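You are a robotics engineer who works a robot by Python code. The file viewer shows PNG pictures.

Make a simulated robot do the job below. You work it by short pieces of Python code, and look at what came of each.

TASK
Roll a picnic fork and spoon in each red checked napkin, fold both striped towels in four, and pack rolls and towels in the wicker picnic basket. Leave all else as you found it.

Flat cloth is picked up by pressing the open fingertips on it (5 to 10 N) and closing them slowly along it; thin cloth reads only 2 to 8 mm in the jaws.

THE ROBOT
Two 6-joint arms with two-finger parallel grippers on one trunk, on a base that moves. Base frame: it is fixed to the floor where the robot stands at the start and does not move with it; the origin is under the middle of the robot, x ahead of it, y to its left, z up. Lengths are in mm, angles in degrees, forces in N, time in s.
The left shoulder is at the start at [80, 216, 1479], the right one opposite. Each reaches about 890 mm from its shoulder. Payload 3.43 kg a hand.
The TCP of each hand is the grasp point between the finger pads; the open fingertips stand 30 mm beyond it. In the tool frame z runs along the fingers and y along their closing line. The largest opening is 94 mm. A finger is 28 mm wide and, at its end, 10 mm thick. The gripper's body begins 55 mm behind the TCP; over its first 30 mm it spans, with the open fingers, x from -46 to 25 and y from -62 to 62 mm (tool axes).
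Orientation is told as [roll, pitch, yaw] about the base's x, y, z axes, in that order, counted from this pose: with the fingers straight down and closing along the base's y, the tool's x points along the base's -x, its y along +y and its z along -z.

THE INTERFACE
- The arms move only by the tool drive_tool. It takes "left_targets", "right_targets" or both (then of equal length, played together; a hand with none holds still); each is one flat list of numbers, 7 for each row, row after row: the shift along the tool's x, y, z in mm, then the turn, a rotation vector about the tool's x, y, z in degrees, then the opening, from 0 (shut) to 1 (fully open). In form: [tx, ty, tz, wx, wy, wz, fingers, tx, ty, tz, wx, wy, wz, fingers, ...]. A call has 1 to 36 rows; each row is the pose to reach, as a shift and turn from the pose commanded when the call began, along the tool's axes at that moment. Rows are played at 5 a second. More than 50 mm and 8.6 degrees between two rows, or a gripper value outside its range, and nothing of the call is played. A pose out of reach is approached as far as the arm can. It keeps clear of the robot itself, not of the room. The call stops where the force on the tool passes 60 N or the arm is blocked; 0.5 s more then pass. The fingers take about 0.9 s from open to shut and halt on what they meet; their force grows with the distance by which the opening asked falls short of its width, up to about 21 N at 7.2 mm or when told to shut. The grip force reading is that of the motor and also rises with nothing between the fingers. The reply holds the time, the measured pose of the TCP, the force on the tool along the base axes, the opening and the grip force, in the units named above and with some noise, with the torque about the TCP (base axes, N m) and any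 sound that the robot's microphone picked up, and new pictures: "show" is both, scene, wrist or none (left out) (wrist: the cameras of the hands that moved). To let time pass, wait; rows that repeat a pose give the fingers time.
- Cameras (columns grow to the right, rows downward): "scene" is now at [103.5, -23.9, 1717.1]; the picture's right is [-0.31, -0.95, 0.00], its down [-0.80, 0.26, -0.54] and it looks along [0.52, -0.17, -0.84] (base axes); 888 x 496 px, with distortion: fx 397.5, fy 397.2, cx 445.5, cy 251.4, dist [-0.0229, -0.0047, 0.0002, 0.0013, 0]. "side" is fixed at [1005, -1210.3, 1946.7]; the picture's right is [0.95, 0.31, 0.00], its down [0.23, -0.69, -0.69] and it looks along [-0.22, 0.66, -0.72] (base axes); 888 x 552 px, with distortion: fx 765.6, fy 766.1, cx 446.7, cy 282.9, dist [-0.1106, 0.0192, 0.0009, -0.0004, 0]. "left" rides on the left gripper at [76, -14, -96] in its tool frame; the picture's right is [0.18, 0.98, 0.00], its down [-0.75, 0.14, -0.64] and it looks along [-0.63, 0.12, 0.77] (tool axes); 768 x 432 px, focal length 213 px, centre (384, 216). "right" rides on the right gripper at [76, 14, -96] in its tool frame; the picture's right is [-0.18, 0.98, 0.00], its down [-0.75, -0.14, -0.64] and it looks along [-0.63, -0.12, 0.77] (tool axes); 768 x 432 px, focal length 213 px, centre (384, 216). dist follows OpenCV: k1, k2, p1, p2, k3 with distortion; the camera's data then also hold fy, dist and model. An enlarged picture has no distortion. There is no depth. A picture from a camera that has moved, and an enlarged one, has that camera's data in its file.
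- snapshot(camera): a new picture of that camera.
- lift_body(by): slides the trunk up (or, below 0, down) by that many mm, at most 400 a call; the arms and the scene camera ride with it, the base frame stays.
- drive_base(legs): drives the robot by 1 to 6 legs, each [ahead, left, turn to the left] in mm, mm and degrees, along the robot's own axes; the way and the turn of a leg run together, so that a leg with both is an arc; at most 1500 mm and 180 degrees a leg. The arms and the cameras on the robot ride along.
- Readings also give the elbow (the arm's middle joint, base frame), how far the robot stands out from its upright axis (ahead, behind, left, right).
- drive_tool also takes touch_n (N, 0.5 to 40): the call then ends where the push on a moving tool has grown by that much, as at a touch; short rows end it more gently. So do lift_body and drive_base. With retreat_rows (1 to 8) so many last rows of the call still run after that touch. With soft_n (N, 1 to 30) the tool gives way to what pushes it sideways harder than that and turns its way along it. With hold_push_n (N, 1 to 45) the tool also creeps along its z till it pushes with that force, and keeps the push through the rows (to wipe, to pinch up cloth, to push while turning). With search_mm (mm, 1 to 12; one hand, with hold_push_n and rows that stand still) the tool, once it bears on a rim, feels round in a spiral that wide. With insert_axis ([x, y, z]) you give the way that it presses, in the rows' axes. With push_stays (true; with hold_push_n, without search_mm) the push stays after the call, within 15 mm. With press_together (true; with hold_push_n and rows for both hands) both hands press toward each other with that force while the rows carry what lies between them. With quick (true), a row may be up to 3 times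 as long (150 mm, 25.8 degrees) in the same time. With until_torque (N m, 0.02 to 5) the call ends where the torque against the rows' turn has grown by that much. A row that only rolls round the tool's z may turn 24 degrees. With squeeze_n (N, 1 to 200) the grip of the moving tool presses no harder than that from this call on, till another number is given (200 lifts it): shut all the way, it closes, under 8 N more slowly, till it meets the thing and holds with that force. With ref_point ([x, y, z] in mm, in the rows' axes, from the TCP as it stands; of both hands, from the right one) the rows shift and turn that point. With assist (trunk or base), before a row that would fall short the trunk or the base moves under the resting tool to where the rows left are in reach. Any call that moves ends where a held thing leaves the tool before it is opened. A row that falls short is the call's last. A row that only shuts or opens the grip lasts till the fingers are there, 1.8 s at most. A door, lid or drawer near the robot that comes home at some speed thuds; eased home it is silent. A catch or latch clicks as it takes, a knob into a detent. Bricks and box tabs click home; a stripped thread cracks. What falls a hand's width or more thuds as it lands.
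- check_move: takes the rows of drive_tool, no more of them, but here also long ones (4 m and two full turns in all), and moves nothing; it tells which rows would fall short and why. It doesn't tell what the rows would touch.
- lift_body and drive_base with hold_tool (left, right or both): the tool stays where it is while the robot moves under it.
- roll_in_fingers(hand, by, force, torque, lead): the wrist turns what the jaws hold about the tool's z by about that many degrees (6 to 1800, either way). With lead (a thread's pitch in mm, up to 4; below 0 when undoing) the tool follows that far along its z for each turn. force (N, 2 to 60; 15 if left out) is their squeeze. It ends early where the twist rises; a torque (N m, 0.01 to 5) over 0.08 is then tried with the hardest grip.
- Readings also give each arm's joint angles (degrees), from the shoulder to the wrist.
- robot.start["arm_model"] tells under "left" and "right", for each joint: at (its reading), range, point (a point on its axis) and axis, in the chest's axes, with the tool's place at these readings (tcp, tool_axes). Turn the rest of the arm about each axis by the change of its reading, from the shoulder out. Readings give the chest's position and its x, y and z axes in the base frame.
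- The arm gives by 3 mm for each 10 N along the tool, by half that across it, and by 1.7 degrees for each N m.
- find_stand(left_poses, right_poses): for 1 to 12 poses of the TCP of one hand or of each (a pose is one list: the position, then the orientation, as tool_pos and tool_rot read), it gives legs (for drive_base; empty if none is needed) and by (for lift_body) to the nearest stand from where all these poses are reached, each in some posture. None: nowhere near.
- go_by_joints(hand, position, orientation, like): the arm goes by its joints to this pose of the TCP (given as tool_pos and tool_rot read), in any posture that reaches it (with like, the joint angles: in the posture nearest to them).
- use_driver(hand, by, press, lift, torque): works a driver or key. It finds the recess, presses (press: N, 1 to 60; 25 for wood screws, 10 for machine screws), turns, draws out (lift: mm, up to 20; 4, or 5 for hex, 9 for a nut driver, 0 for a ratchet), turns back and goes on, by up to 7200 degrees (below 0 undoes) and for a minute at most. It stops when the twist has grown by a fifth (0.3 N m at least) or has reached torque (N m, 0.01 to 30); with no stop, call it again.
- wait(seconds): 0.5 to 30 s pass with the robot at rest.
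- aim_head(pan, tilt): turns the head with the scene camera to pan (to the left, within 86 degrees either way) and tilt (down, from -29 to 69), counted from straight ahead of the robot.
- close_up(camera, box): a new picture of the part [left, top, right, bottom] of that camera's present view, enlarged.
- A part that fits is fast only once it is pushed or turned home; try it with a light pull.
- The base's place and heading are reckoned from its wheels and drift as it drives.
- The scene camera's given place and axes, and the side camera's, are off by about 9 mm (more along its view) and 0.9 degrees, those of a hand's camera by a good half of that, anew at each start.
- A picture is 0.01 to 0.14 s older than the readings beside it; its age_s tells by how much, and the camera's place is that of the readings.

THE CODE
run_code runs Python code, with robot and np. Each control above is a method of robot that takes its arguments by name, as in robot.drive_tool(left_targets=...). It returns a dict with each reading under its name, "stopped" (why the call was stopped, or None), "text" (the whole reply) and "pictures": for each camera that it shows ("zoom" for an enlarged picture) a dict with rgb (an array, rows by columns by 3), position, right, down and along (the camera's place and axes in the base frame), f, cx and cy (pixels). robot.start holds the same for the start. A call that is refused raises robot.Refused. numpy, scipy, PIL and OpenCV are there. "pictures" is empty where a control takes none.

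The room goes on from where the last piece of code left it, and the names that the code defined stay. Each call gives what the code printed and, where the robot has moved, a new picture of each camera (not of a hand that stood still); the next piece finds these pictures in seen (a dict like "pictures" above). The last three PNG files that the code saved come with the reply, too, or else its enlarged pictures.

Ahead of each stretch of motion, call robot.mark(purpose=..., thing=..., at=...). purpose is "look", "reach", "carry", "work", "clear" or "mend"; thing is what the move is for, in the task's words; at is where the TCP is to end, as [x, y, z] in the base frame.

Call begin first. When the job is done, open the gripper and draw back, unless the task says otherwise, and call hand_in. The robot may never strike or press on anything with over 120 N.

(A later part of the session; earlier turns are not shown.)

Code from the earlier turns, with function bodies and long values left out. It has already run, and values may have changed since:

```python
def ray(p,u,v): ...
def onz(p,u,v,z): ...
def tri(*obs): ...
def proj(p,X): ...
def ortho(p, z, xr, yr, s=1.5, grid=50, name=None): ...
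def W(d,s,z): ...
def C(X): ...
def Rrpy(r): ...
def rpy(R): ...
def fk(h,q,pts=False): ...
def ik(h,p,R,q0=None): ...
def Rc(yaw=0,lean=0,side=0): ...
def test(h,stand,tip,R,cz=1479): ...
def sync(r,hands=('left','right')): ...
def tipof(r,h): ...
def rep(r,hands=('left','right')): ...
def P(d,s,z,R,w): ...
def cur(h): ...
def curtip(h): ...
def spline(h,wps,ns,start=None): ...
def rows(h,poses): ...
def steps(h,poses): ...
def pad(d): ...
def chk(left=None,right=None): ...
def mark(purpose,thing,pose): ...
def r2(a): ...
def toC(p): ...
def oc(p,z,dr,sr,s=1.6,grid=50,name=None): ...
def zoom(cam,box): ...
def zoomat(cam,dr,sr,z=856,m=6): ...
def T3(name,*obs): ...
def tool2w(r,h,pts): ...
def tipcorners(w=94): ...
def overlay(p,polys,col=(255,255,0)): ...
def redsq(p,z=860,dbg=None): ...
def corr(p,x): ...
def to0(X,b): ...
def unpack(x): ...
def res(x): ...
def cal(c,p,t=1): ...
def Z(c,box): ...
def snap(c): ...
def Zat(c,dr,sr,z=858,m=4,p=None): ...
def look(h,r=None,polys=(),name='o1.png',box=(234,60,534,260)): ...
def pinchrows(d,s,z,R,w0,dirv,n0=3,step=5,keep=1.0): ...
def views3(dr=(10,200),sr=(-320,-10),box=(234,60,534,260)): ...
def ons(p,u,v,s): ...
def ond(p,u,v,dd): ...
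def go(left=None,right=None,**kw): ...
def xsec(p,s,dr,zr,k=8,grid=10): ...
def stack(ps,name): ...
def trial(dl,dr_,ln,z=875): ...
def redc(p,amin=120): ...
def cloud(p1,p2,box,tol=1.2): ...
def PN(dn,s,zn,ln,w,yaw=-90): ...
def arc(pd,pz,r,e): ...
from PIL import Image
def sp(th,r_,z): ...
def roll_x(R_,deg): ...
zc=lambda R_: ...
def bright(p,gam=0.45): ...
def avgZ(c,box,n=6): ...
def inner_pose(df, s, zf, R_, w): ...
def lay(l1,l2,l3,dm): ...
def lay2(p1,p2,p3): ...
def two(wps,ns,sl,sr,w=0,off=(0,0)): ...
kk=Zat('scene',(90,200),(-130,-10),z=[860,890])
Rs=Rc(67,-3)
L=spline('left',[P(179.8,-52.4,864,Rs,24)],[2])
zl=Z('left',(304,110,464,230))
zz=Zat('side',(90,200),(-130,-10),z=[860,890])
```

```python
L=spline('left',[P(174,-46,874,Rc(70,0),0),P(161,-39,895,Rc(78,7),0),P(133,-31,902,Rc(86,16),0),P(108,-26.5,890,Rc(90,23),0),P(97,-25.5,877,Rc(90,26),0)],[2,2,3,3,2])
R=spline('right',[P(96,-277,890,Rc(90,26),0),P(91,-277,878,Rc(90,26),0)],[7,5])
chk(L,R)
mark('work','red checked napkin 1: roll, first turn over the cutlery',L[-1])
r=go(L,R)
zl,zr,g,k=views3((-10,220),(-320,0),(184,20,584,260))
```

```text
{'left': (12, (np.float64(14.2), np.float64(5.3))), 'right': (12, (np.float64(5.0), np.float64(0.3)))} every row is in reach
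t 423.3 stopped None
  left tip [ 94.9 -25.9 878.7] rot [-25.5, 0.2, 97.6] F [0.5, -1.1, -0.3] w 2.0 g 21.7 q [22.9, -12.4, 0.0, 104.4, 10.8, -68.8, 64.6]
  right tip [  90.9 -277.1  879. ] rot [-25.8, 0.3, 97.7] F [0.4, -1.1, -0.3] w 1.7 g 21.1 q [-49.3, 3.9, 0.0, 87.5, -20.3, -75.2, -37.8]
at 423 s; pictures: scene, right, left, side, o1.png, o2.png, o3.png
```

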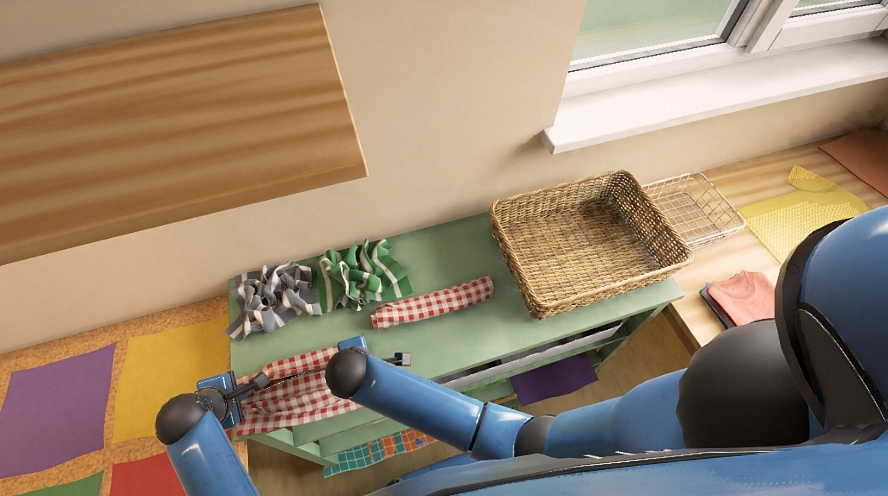

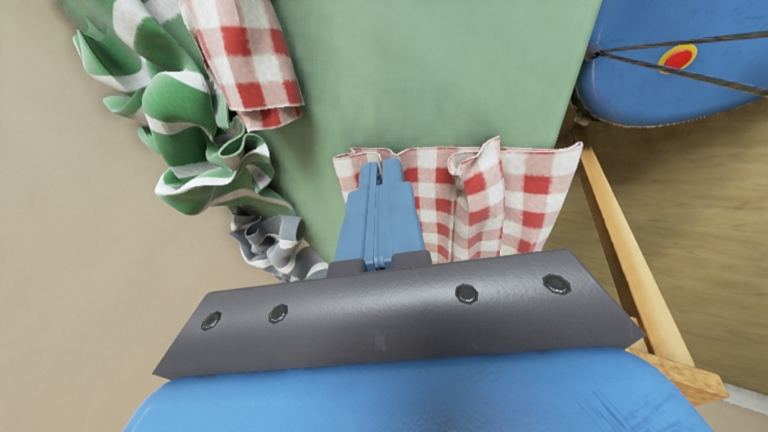

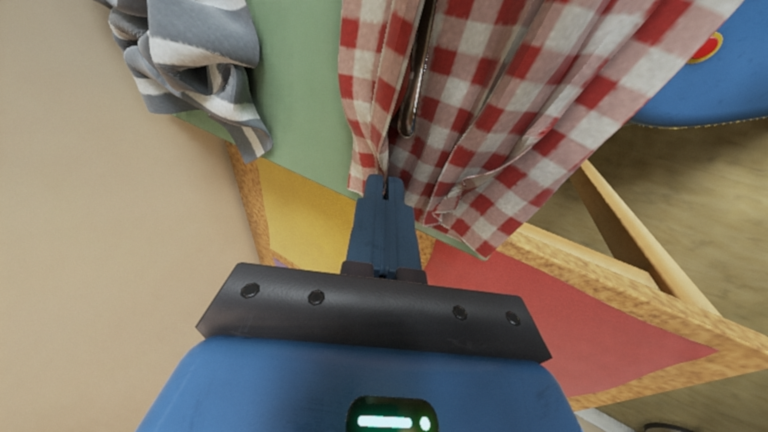

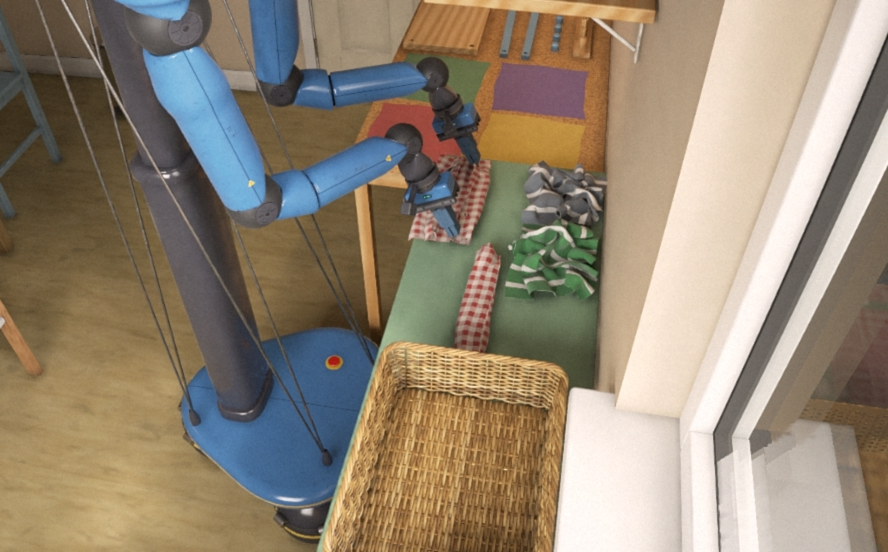

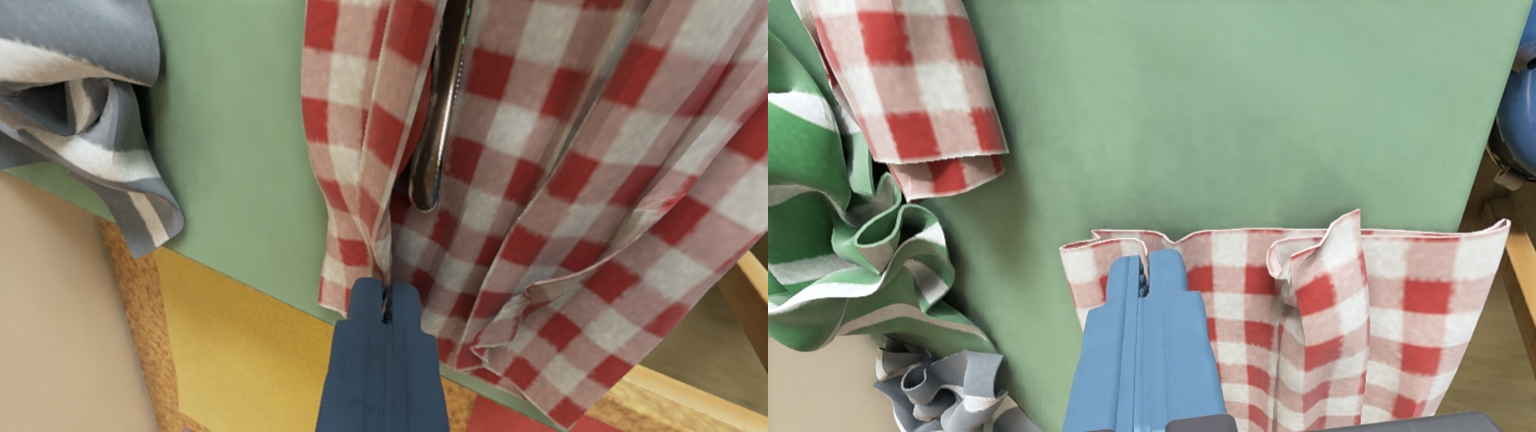

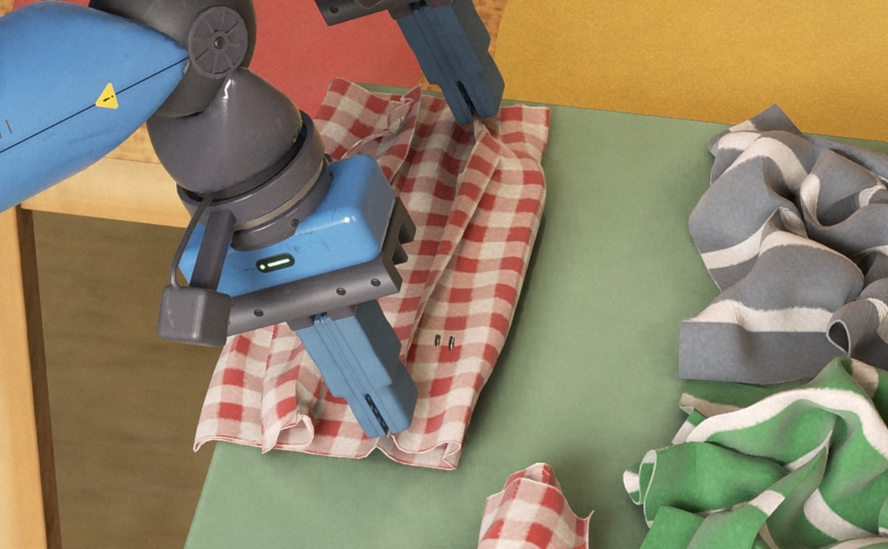

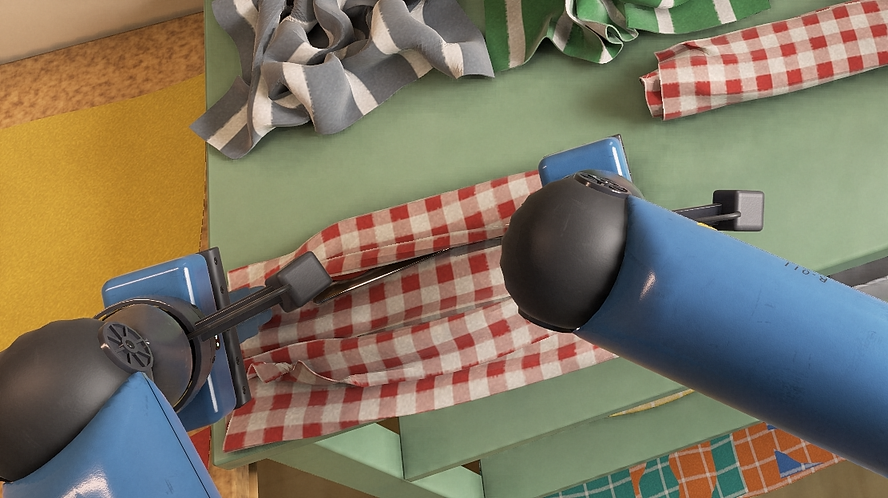

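```python
Rl=Rc(90,27)
L=spline('left',[P(85,-25.5,874,Rl,0)],[2])+[P(85,-25.5,874,Rl,16)]
R=spline('right',[P(85,-277,875,Rl,0)],[2])+[P(85,-277,875,Rl,16)]
Rs=Rc(90,0.5)
L+=spline('left',[P(72,-26,897,Rc(90,20),18),P(32,-30,888,Rs,24)],[2,4],start=L[-1])
R+=spline('right',[P(72,-277,897,Rc(90,20),18),P(32,-268,888,Rs,24)],[2,4],start=R[-1])
chk(L,R)
r=go(L,R)
zl,zr,g,k=views3((-10,220),(-320,0),(184,20,584,260))
```

```text
{'left': (9, (np.float64(16.8), np.float64(4.9))), 'right': (9, (np.float64(16.2), np.float64(4.9)))} every row is in reach
t 426.4 stopped None
  left tip [ 30.5 -30.5 889.9] rot [0.1, 0.1, 97.7] F [0.5, -0.6, -1.3] w 25.0 g 0.0 q [19.3, -7.5, 0.0, 105.9, 0.1, -98.6, 70.1]
  right tip [  31.9 -268.5  889. ] rot [-0.1, 0.1, 97.9] F [1.0, 0.9, -0.6] w 22.8 g 0.0 q [-45.5, 9.2, 0.0, 86.9, -0.1, -96.1, -44.1]
at 426 s; pictures: scene, right, left, side, o1.png, o2.png, o3.png
```

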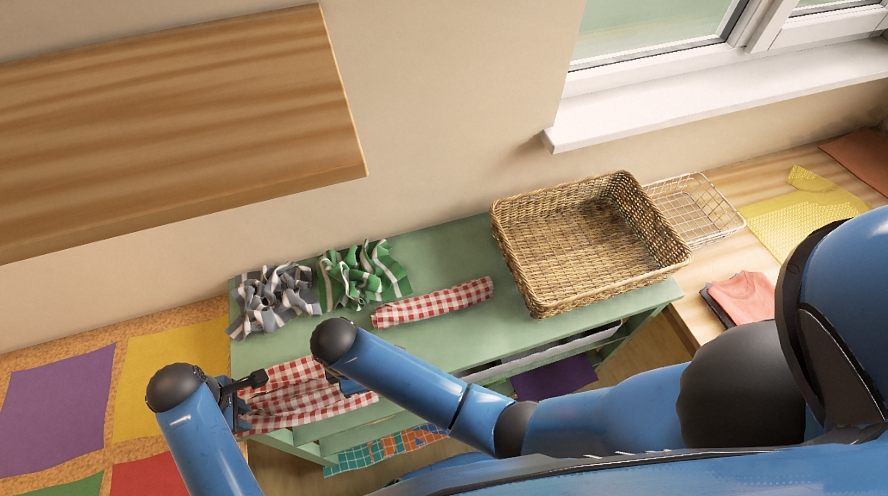

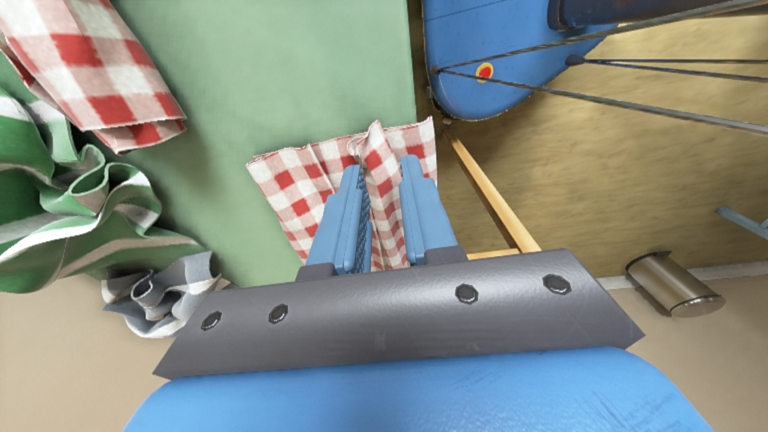

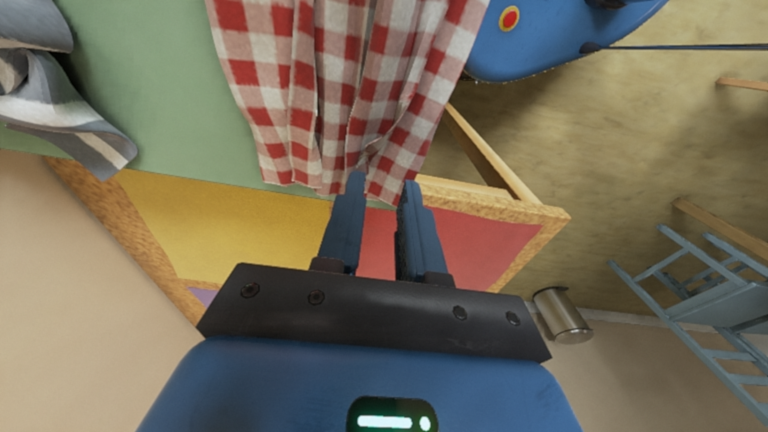

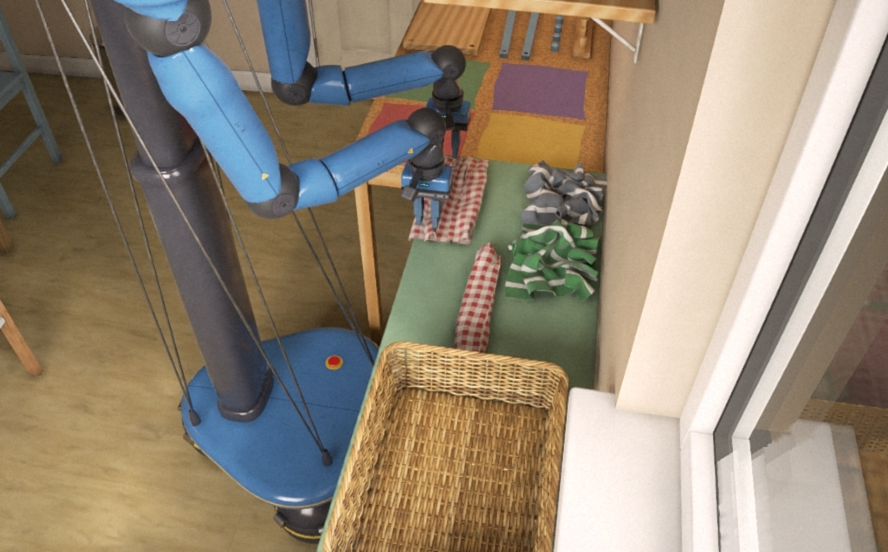

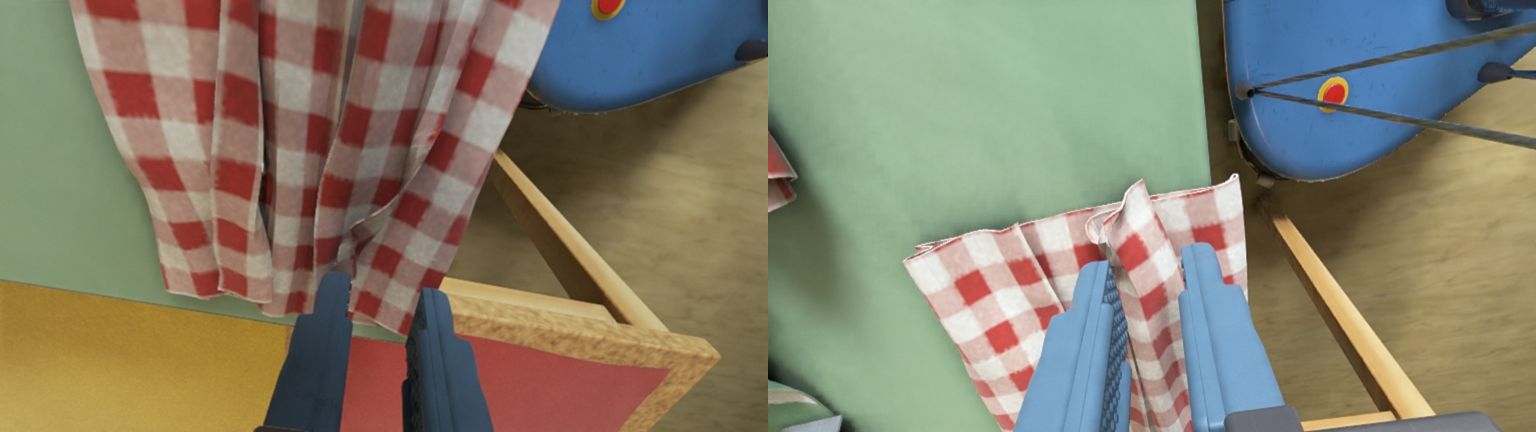

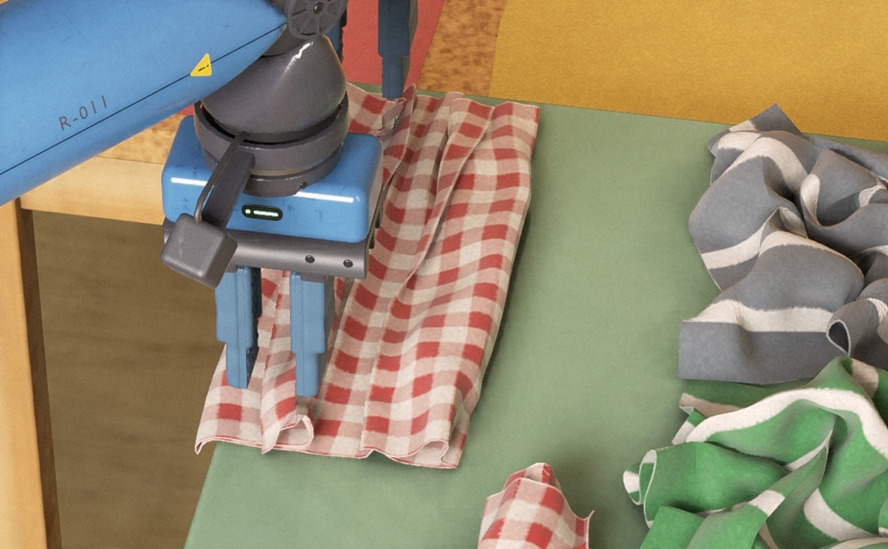

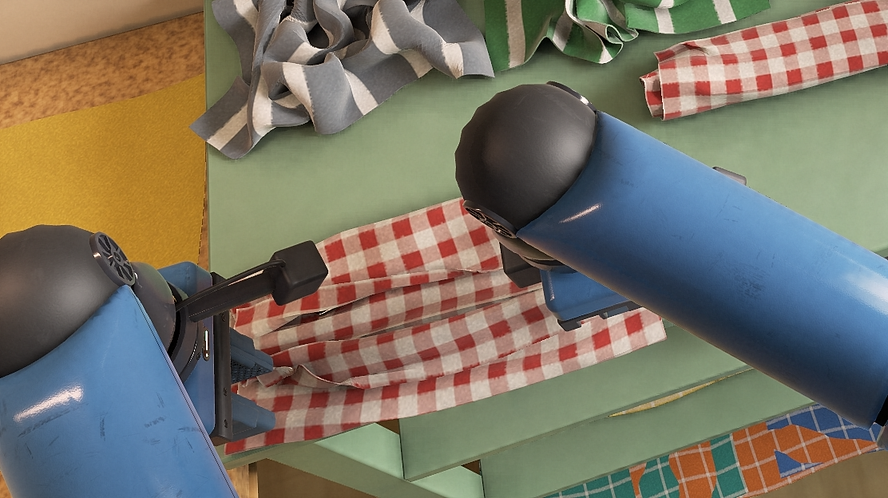

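```python
ml=oc(zl,864,(-20,140),(-120,10),4,20);mr=oc(zr,864,(-20,140),(-310,-200),4,20)
Image.fromarray(np.hstack([ml,mr])).save('o1.png')
T3('R flap corner',(zr,1141-768,180),(g,268,452))
T3('R flap fold',(zr,1090-768,222),(g,310,440))
T3('R front fold',(zr,1238-768,175),(g,196,452))
T3('L fold',(zl,316,250),(k,275,357))
```

```text
R flap corner [  31.3 -295.9  859.6] [0.5, 0.5]
R flap fold [  51.7 -286.7  863.3] [1.0, 1.0]
R front fold [  -6.2 -286.9  845.1] [0.2, 0.2]
L fold [ 60.1 -36.7 861.6] [0.2, 0.2]
at 426 s; pictures: o1.png
```

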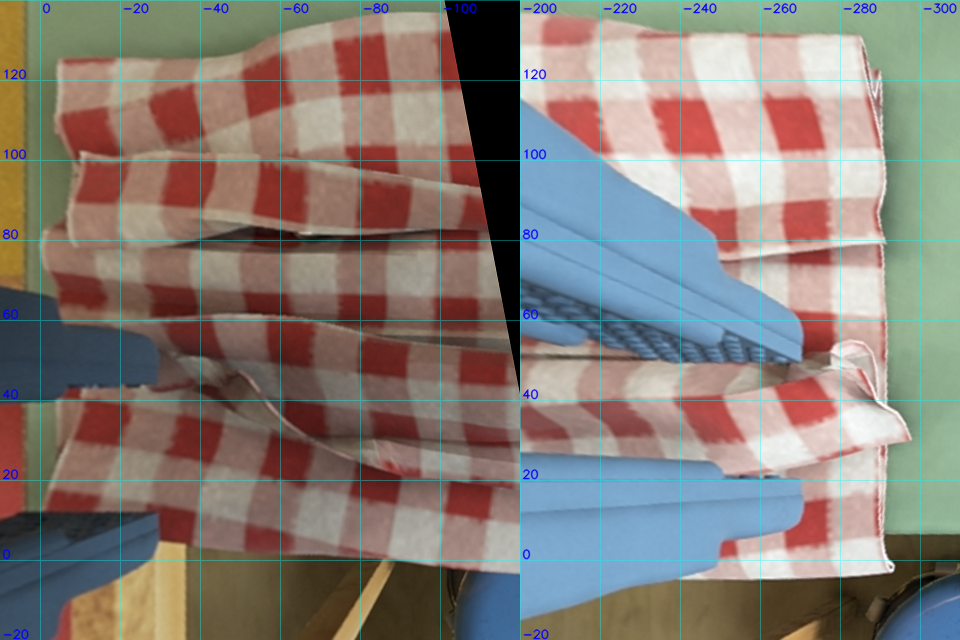

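```python
Rs=Rc(90,0.5)
L=spline('left',[P(36.5,-30,866,Rs,22)],[2]);R=spline('right',[P(29,-268,866,Rs,24)],[2])
mark('reach','red checked napkin 1: outer flap',L[-1])
r=go(L,R)
Lp=pinchrows(36.5,-30,865.5,Rs,22,(-1,0),n0=4,step=4);Rp=pinchrows(29,-268,865.5,Rs,24,(-1,0),n0=4,step=4)
print(len(Lp),len(Rp))
r=go(Lp+[Lp[-1]],Rp+[Rp[-1]],hold_push_n=6)
zl,zr,g,k=views3((-10,220),(-320,0),(284,90,484,230))
```

```text
t 427.3 stopped None
  left tip [ 34.7 -30.6 867.6] rot [0.1, 0.1, 97.7] F [0.5, -0.3, 0.2] w 22.0 g 0.0 q [19.0, -6.8, 0.0, 101.3, 0.1, -94.6, 70.4]
  right tip [  28.9 -267.8  867.8] rot [-0.2, 0.1, 97.9] F [0.4, 0.7, 2.0] w 22.8 g 0.1 q [-45.9, 9.0, 0.0, 83.3, -0.2, -92.3, -43.8]
9 9
t 430.1 stopped None
  left tip [ 27.6 -30.2 862.4] rot [-0.5, 0.1, 97.6] F [0.5, -0.7, 4.8] w 1.6 g 8.6 q [19.8, -8.1, 0.0, 101.6, 0.3, -93.1, 69.6]
  right tip [  21.4 -267.8  862.3] rot [-0.4, 0.1, 97.8] F [2.3, -0.9, 7.3] w 3.4 g 3.7 q [-46.8, 8.3, 0.0, 83.3, -0.4, -91.4, -42.8]
at 430 s; pictures: scene, right, left, side, o1.png, o2.png, o3.png
```

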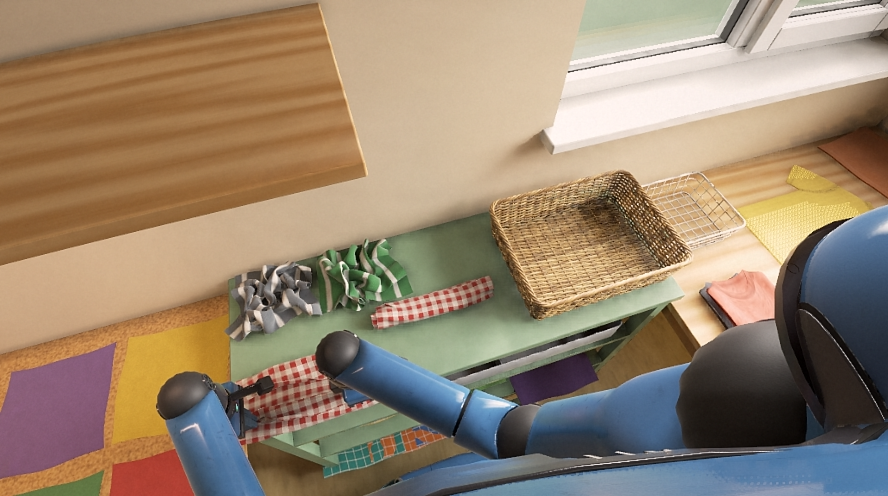

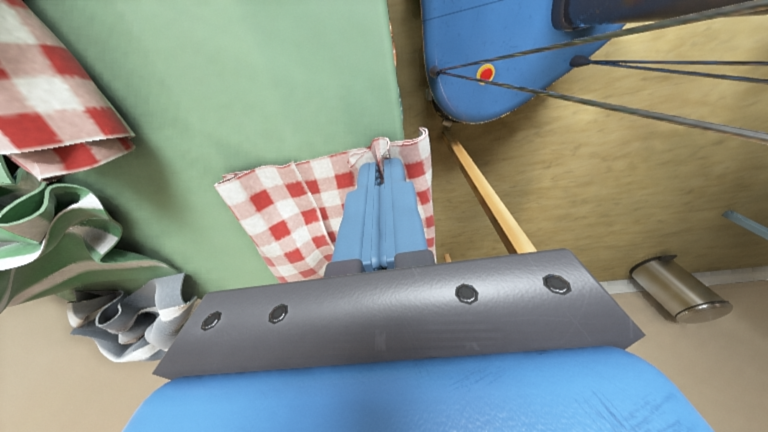

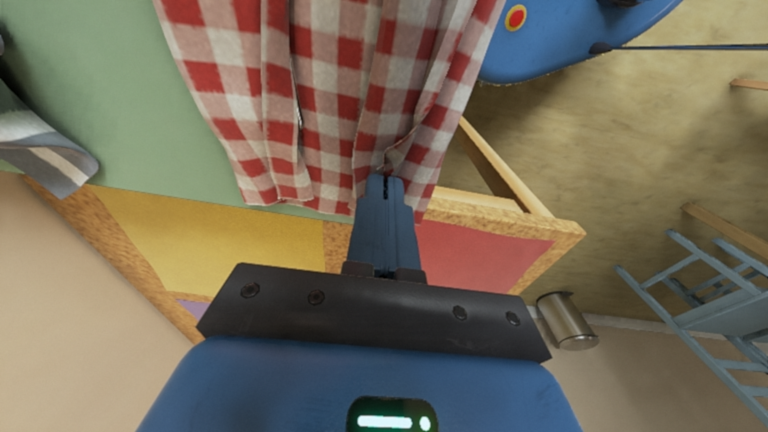

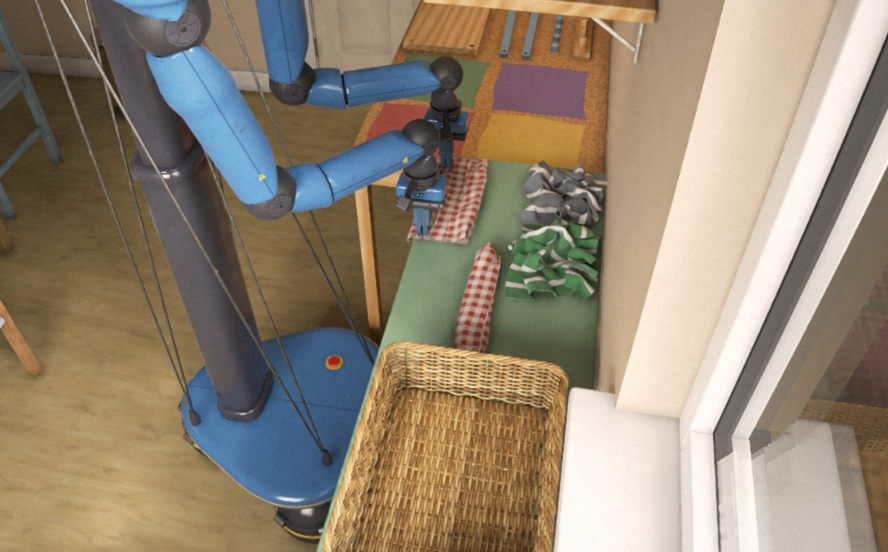

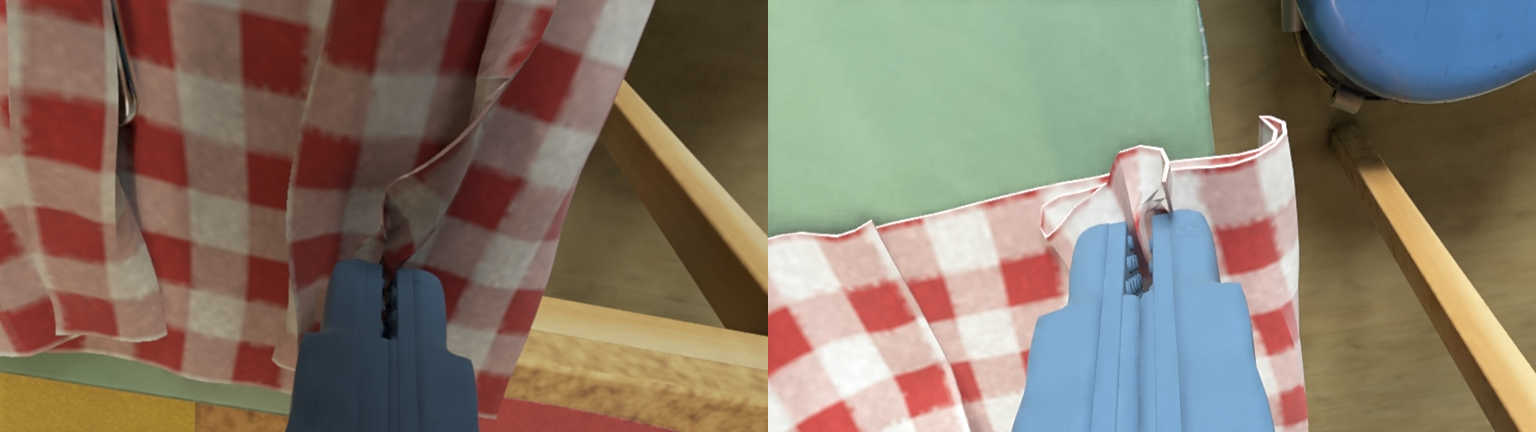

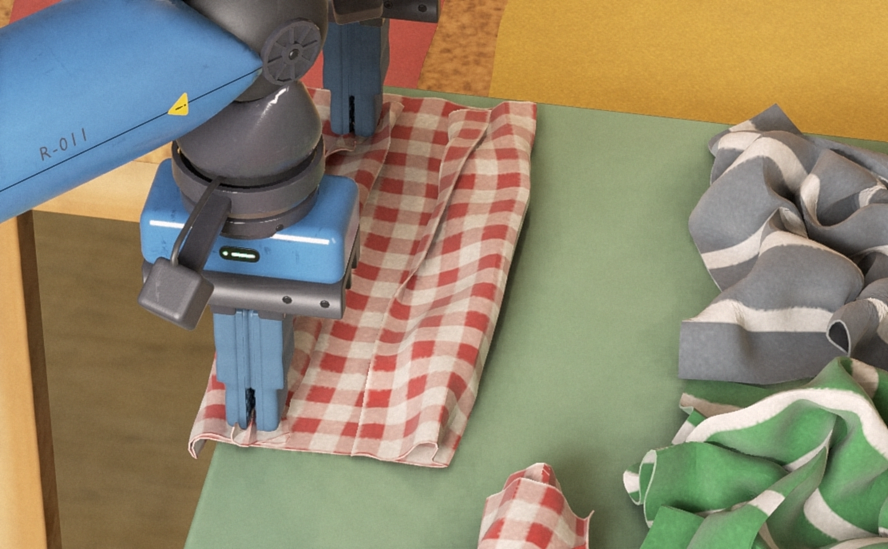

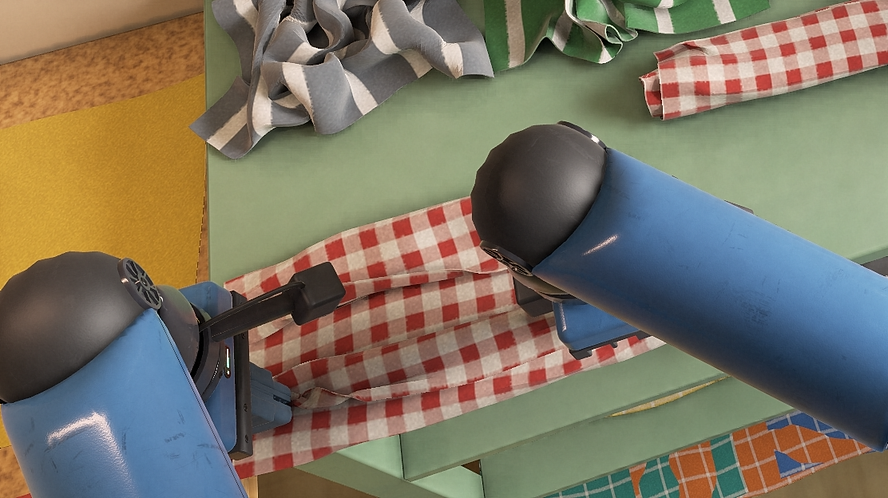

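```python
L=spline('left',[P(24,-30,872,Rc(90,0),0),P(8,-30,900,Rc(90,0),0)],[2,3])
R=spline('right',[P(17,-268,872,Rc(90,0),0),P(-6,-268,903,Rc(90,0),0)],[2,3])
mark('work','red checked napkin 1: roll, second turn',P(175,-30,876,Rc(90,22),0))
r=go(L,R)
zl,zr,g,k=views3((-40,220),(-320,0),(234,60,534,260))
```

```text
t 431.6 stopped None
  left tip [  6.9 -30.5 901.6] rot [0.5, -0.1, 98.1] F [0.6, -0.3, -1.4] w 1.6 g 8.2 q [20.7, -10.7, 0.0, 111.1, -0.3, -100.8, 69.1]
  right tip [  -6.  -269.5  905. ] rot [0.2, 0.0, 97.8] F [0.3, 0.1, -1.3] w 2.0 g 21.0 q [-49.3, 5.2, 0.0, 94.8, 0.1, -100.2, -40.3]
at 432 s; pictures: scene, right, left, side, o1.png, o2.png, o3.png
```

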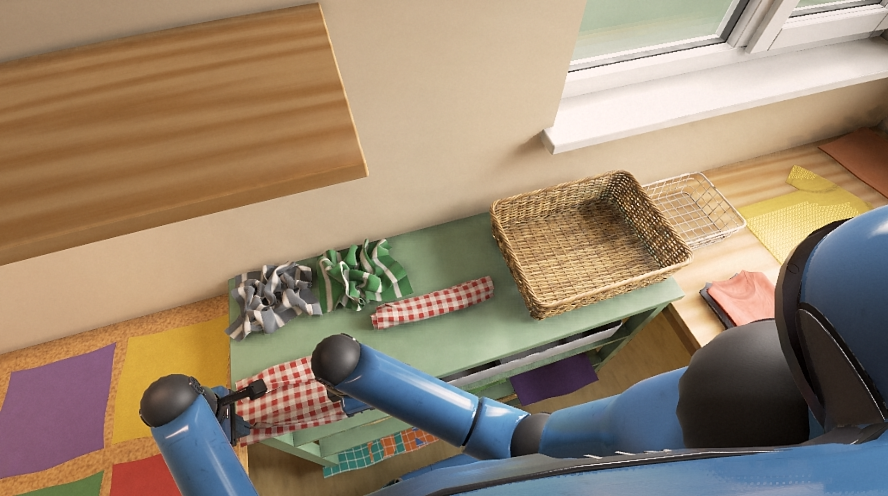

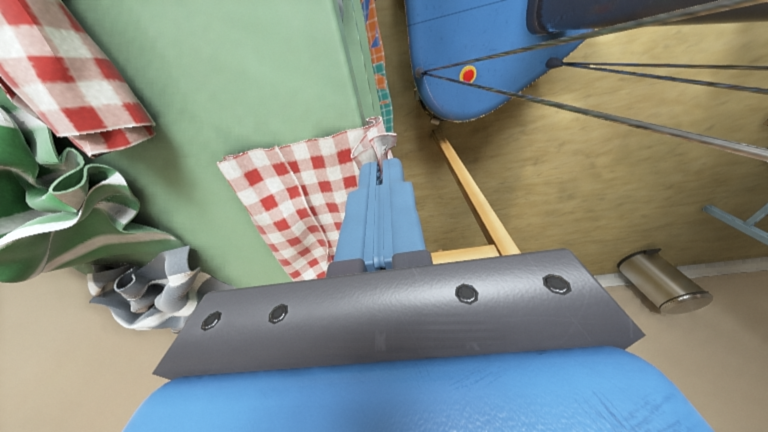

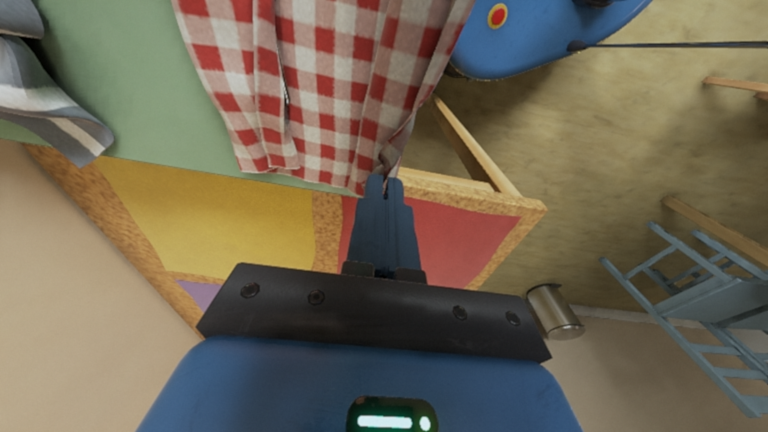

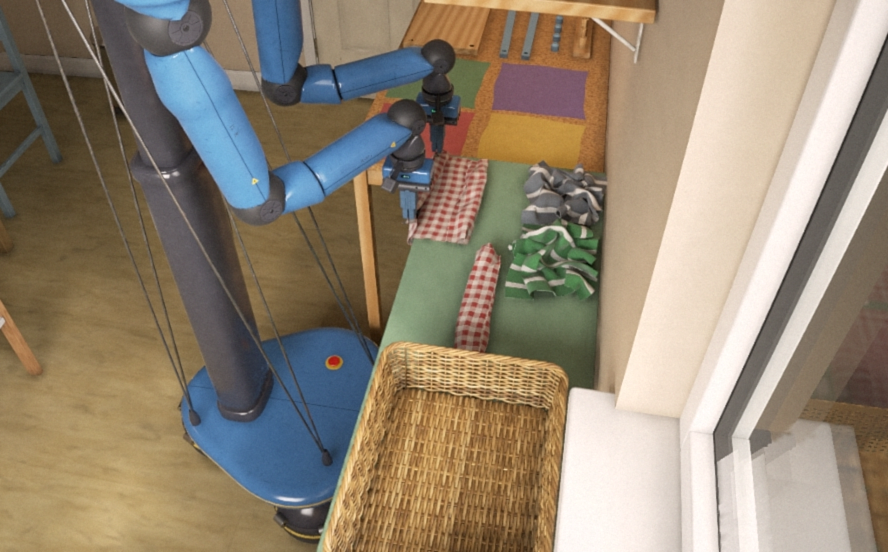

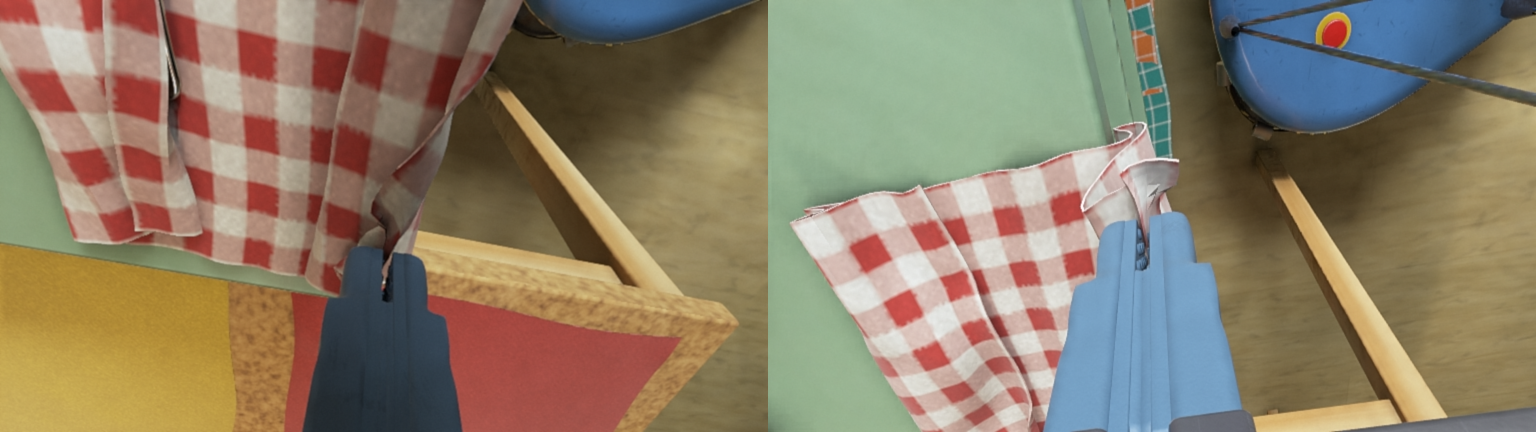

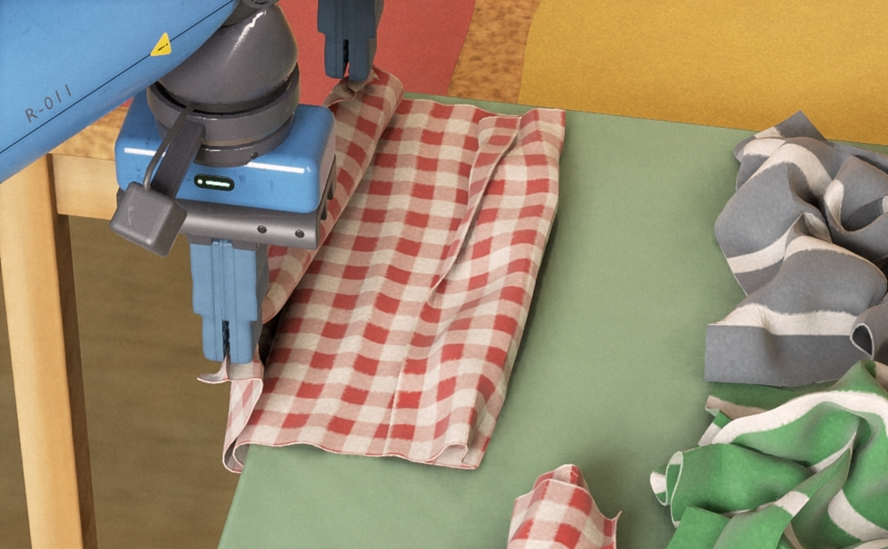

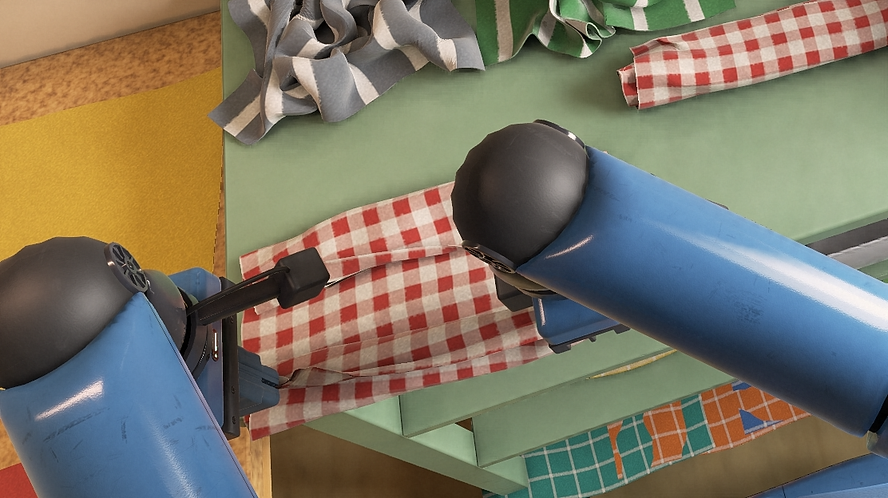

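```python
wp=[(-14,0,950,4),(14,0,1005,12),(70,0,1030,18)]
L,R=two(wp,[3,3,3],-28,-268,off=(2,0))
chk(L,R)
```

```text
{'left': (9, (np.float64(21.9), np.float64(2.7))), 'right': (9, (np.float64(22.1), np.float64(2.7)))} every row is in reach
at 432 s; pictures: scene, side
```

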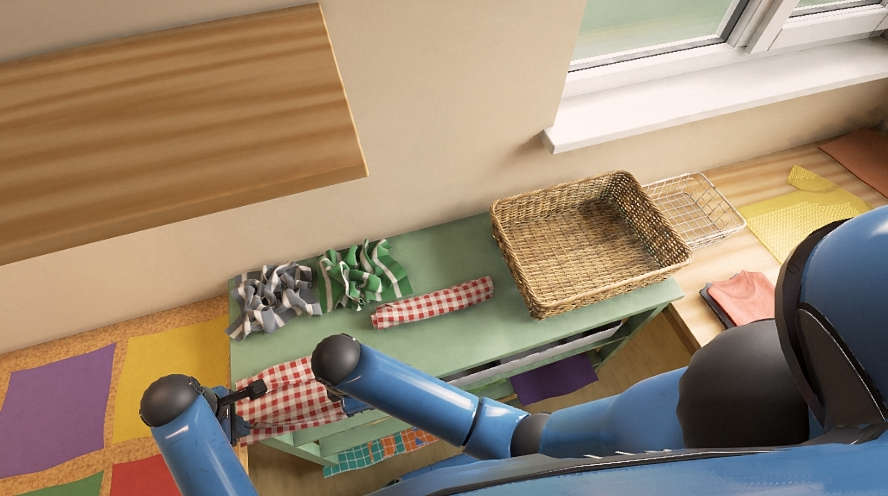

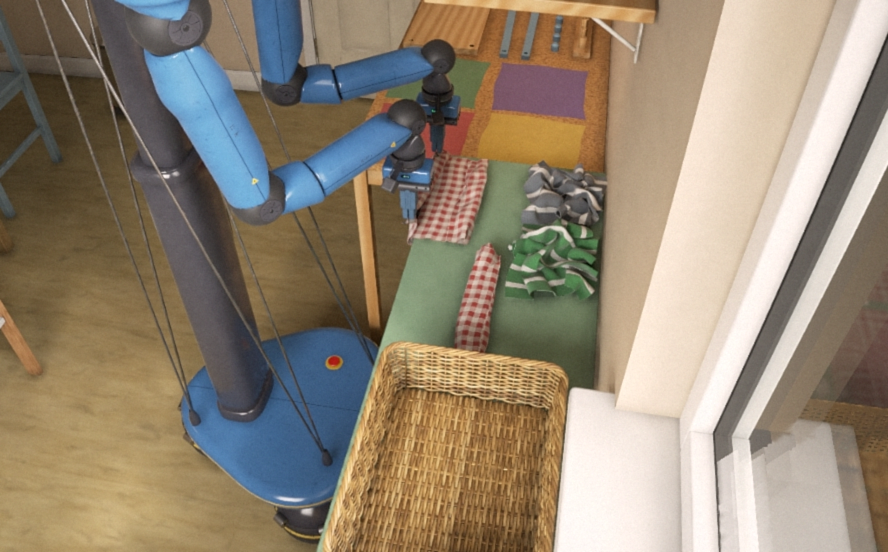

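```python
wp=[(-12,0,950,4),(16,0,1000,12),(70,0,1022,18)]
L,R=two(wp,[3,3,3],-28,-268,off=(2,0))
r=go(L,R)
zl,zr,g,k=views3((-40,220),(-320,0),(234,60,534,260))
g=Zat('side',(0,200),(-300,0),z=[860,1030]);Image.fromarray(g['rgb']).save('o2.png')
```

```text
t 434.1 stopped None
  left tip [  72.2  -28.8 1022.8] rot [-17.4, 0.2, 98.1] F [0.5, -0.9, -1.7] w 1.6 g 8.3 q [21.6, -7.1, 0.0, 128.2, 6.8, -104.8, 70.9]
  right tip [  70.1 -269.3 1023.4] rot [-18.0, 0.1, 97.8] F [-1.3, -1.6, -0.1] w 2.0 g 21.0 q [-49.0, 9.3, 0.0, 109.3, -14.2, -106.3, -46.1]
at 435 s; pictures: scene, right, left, side, o1.png, o3.png, o2.png
```

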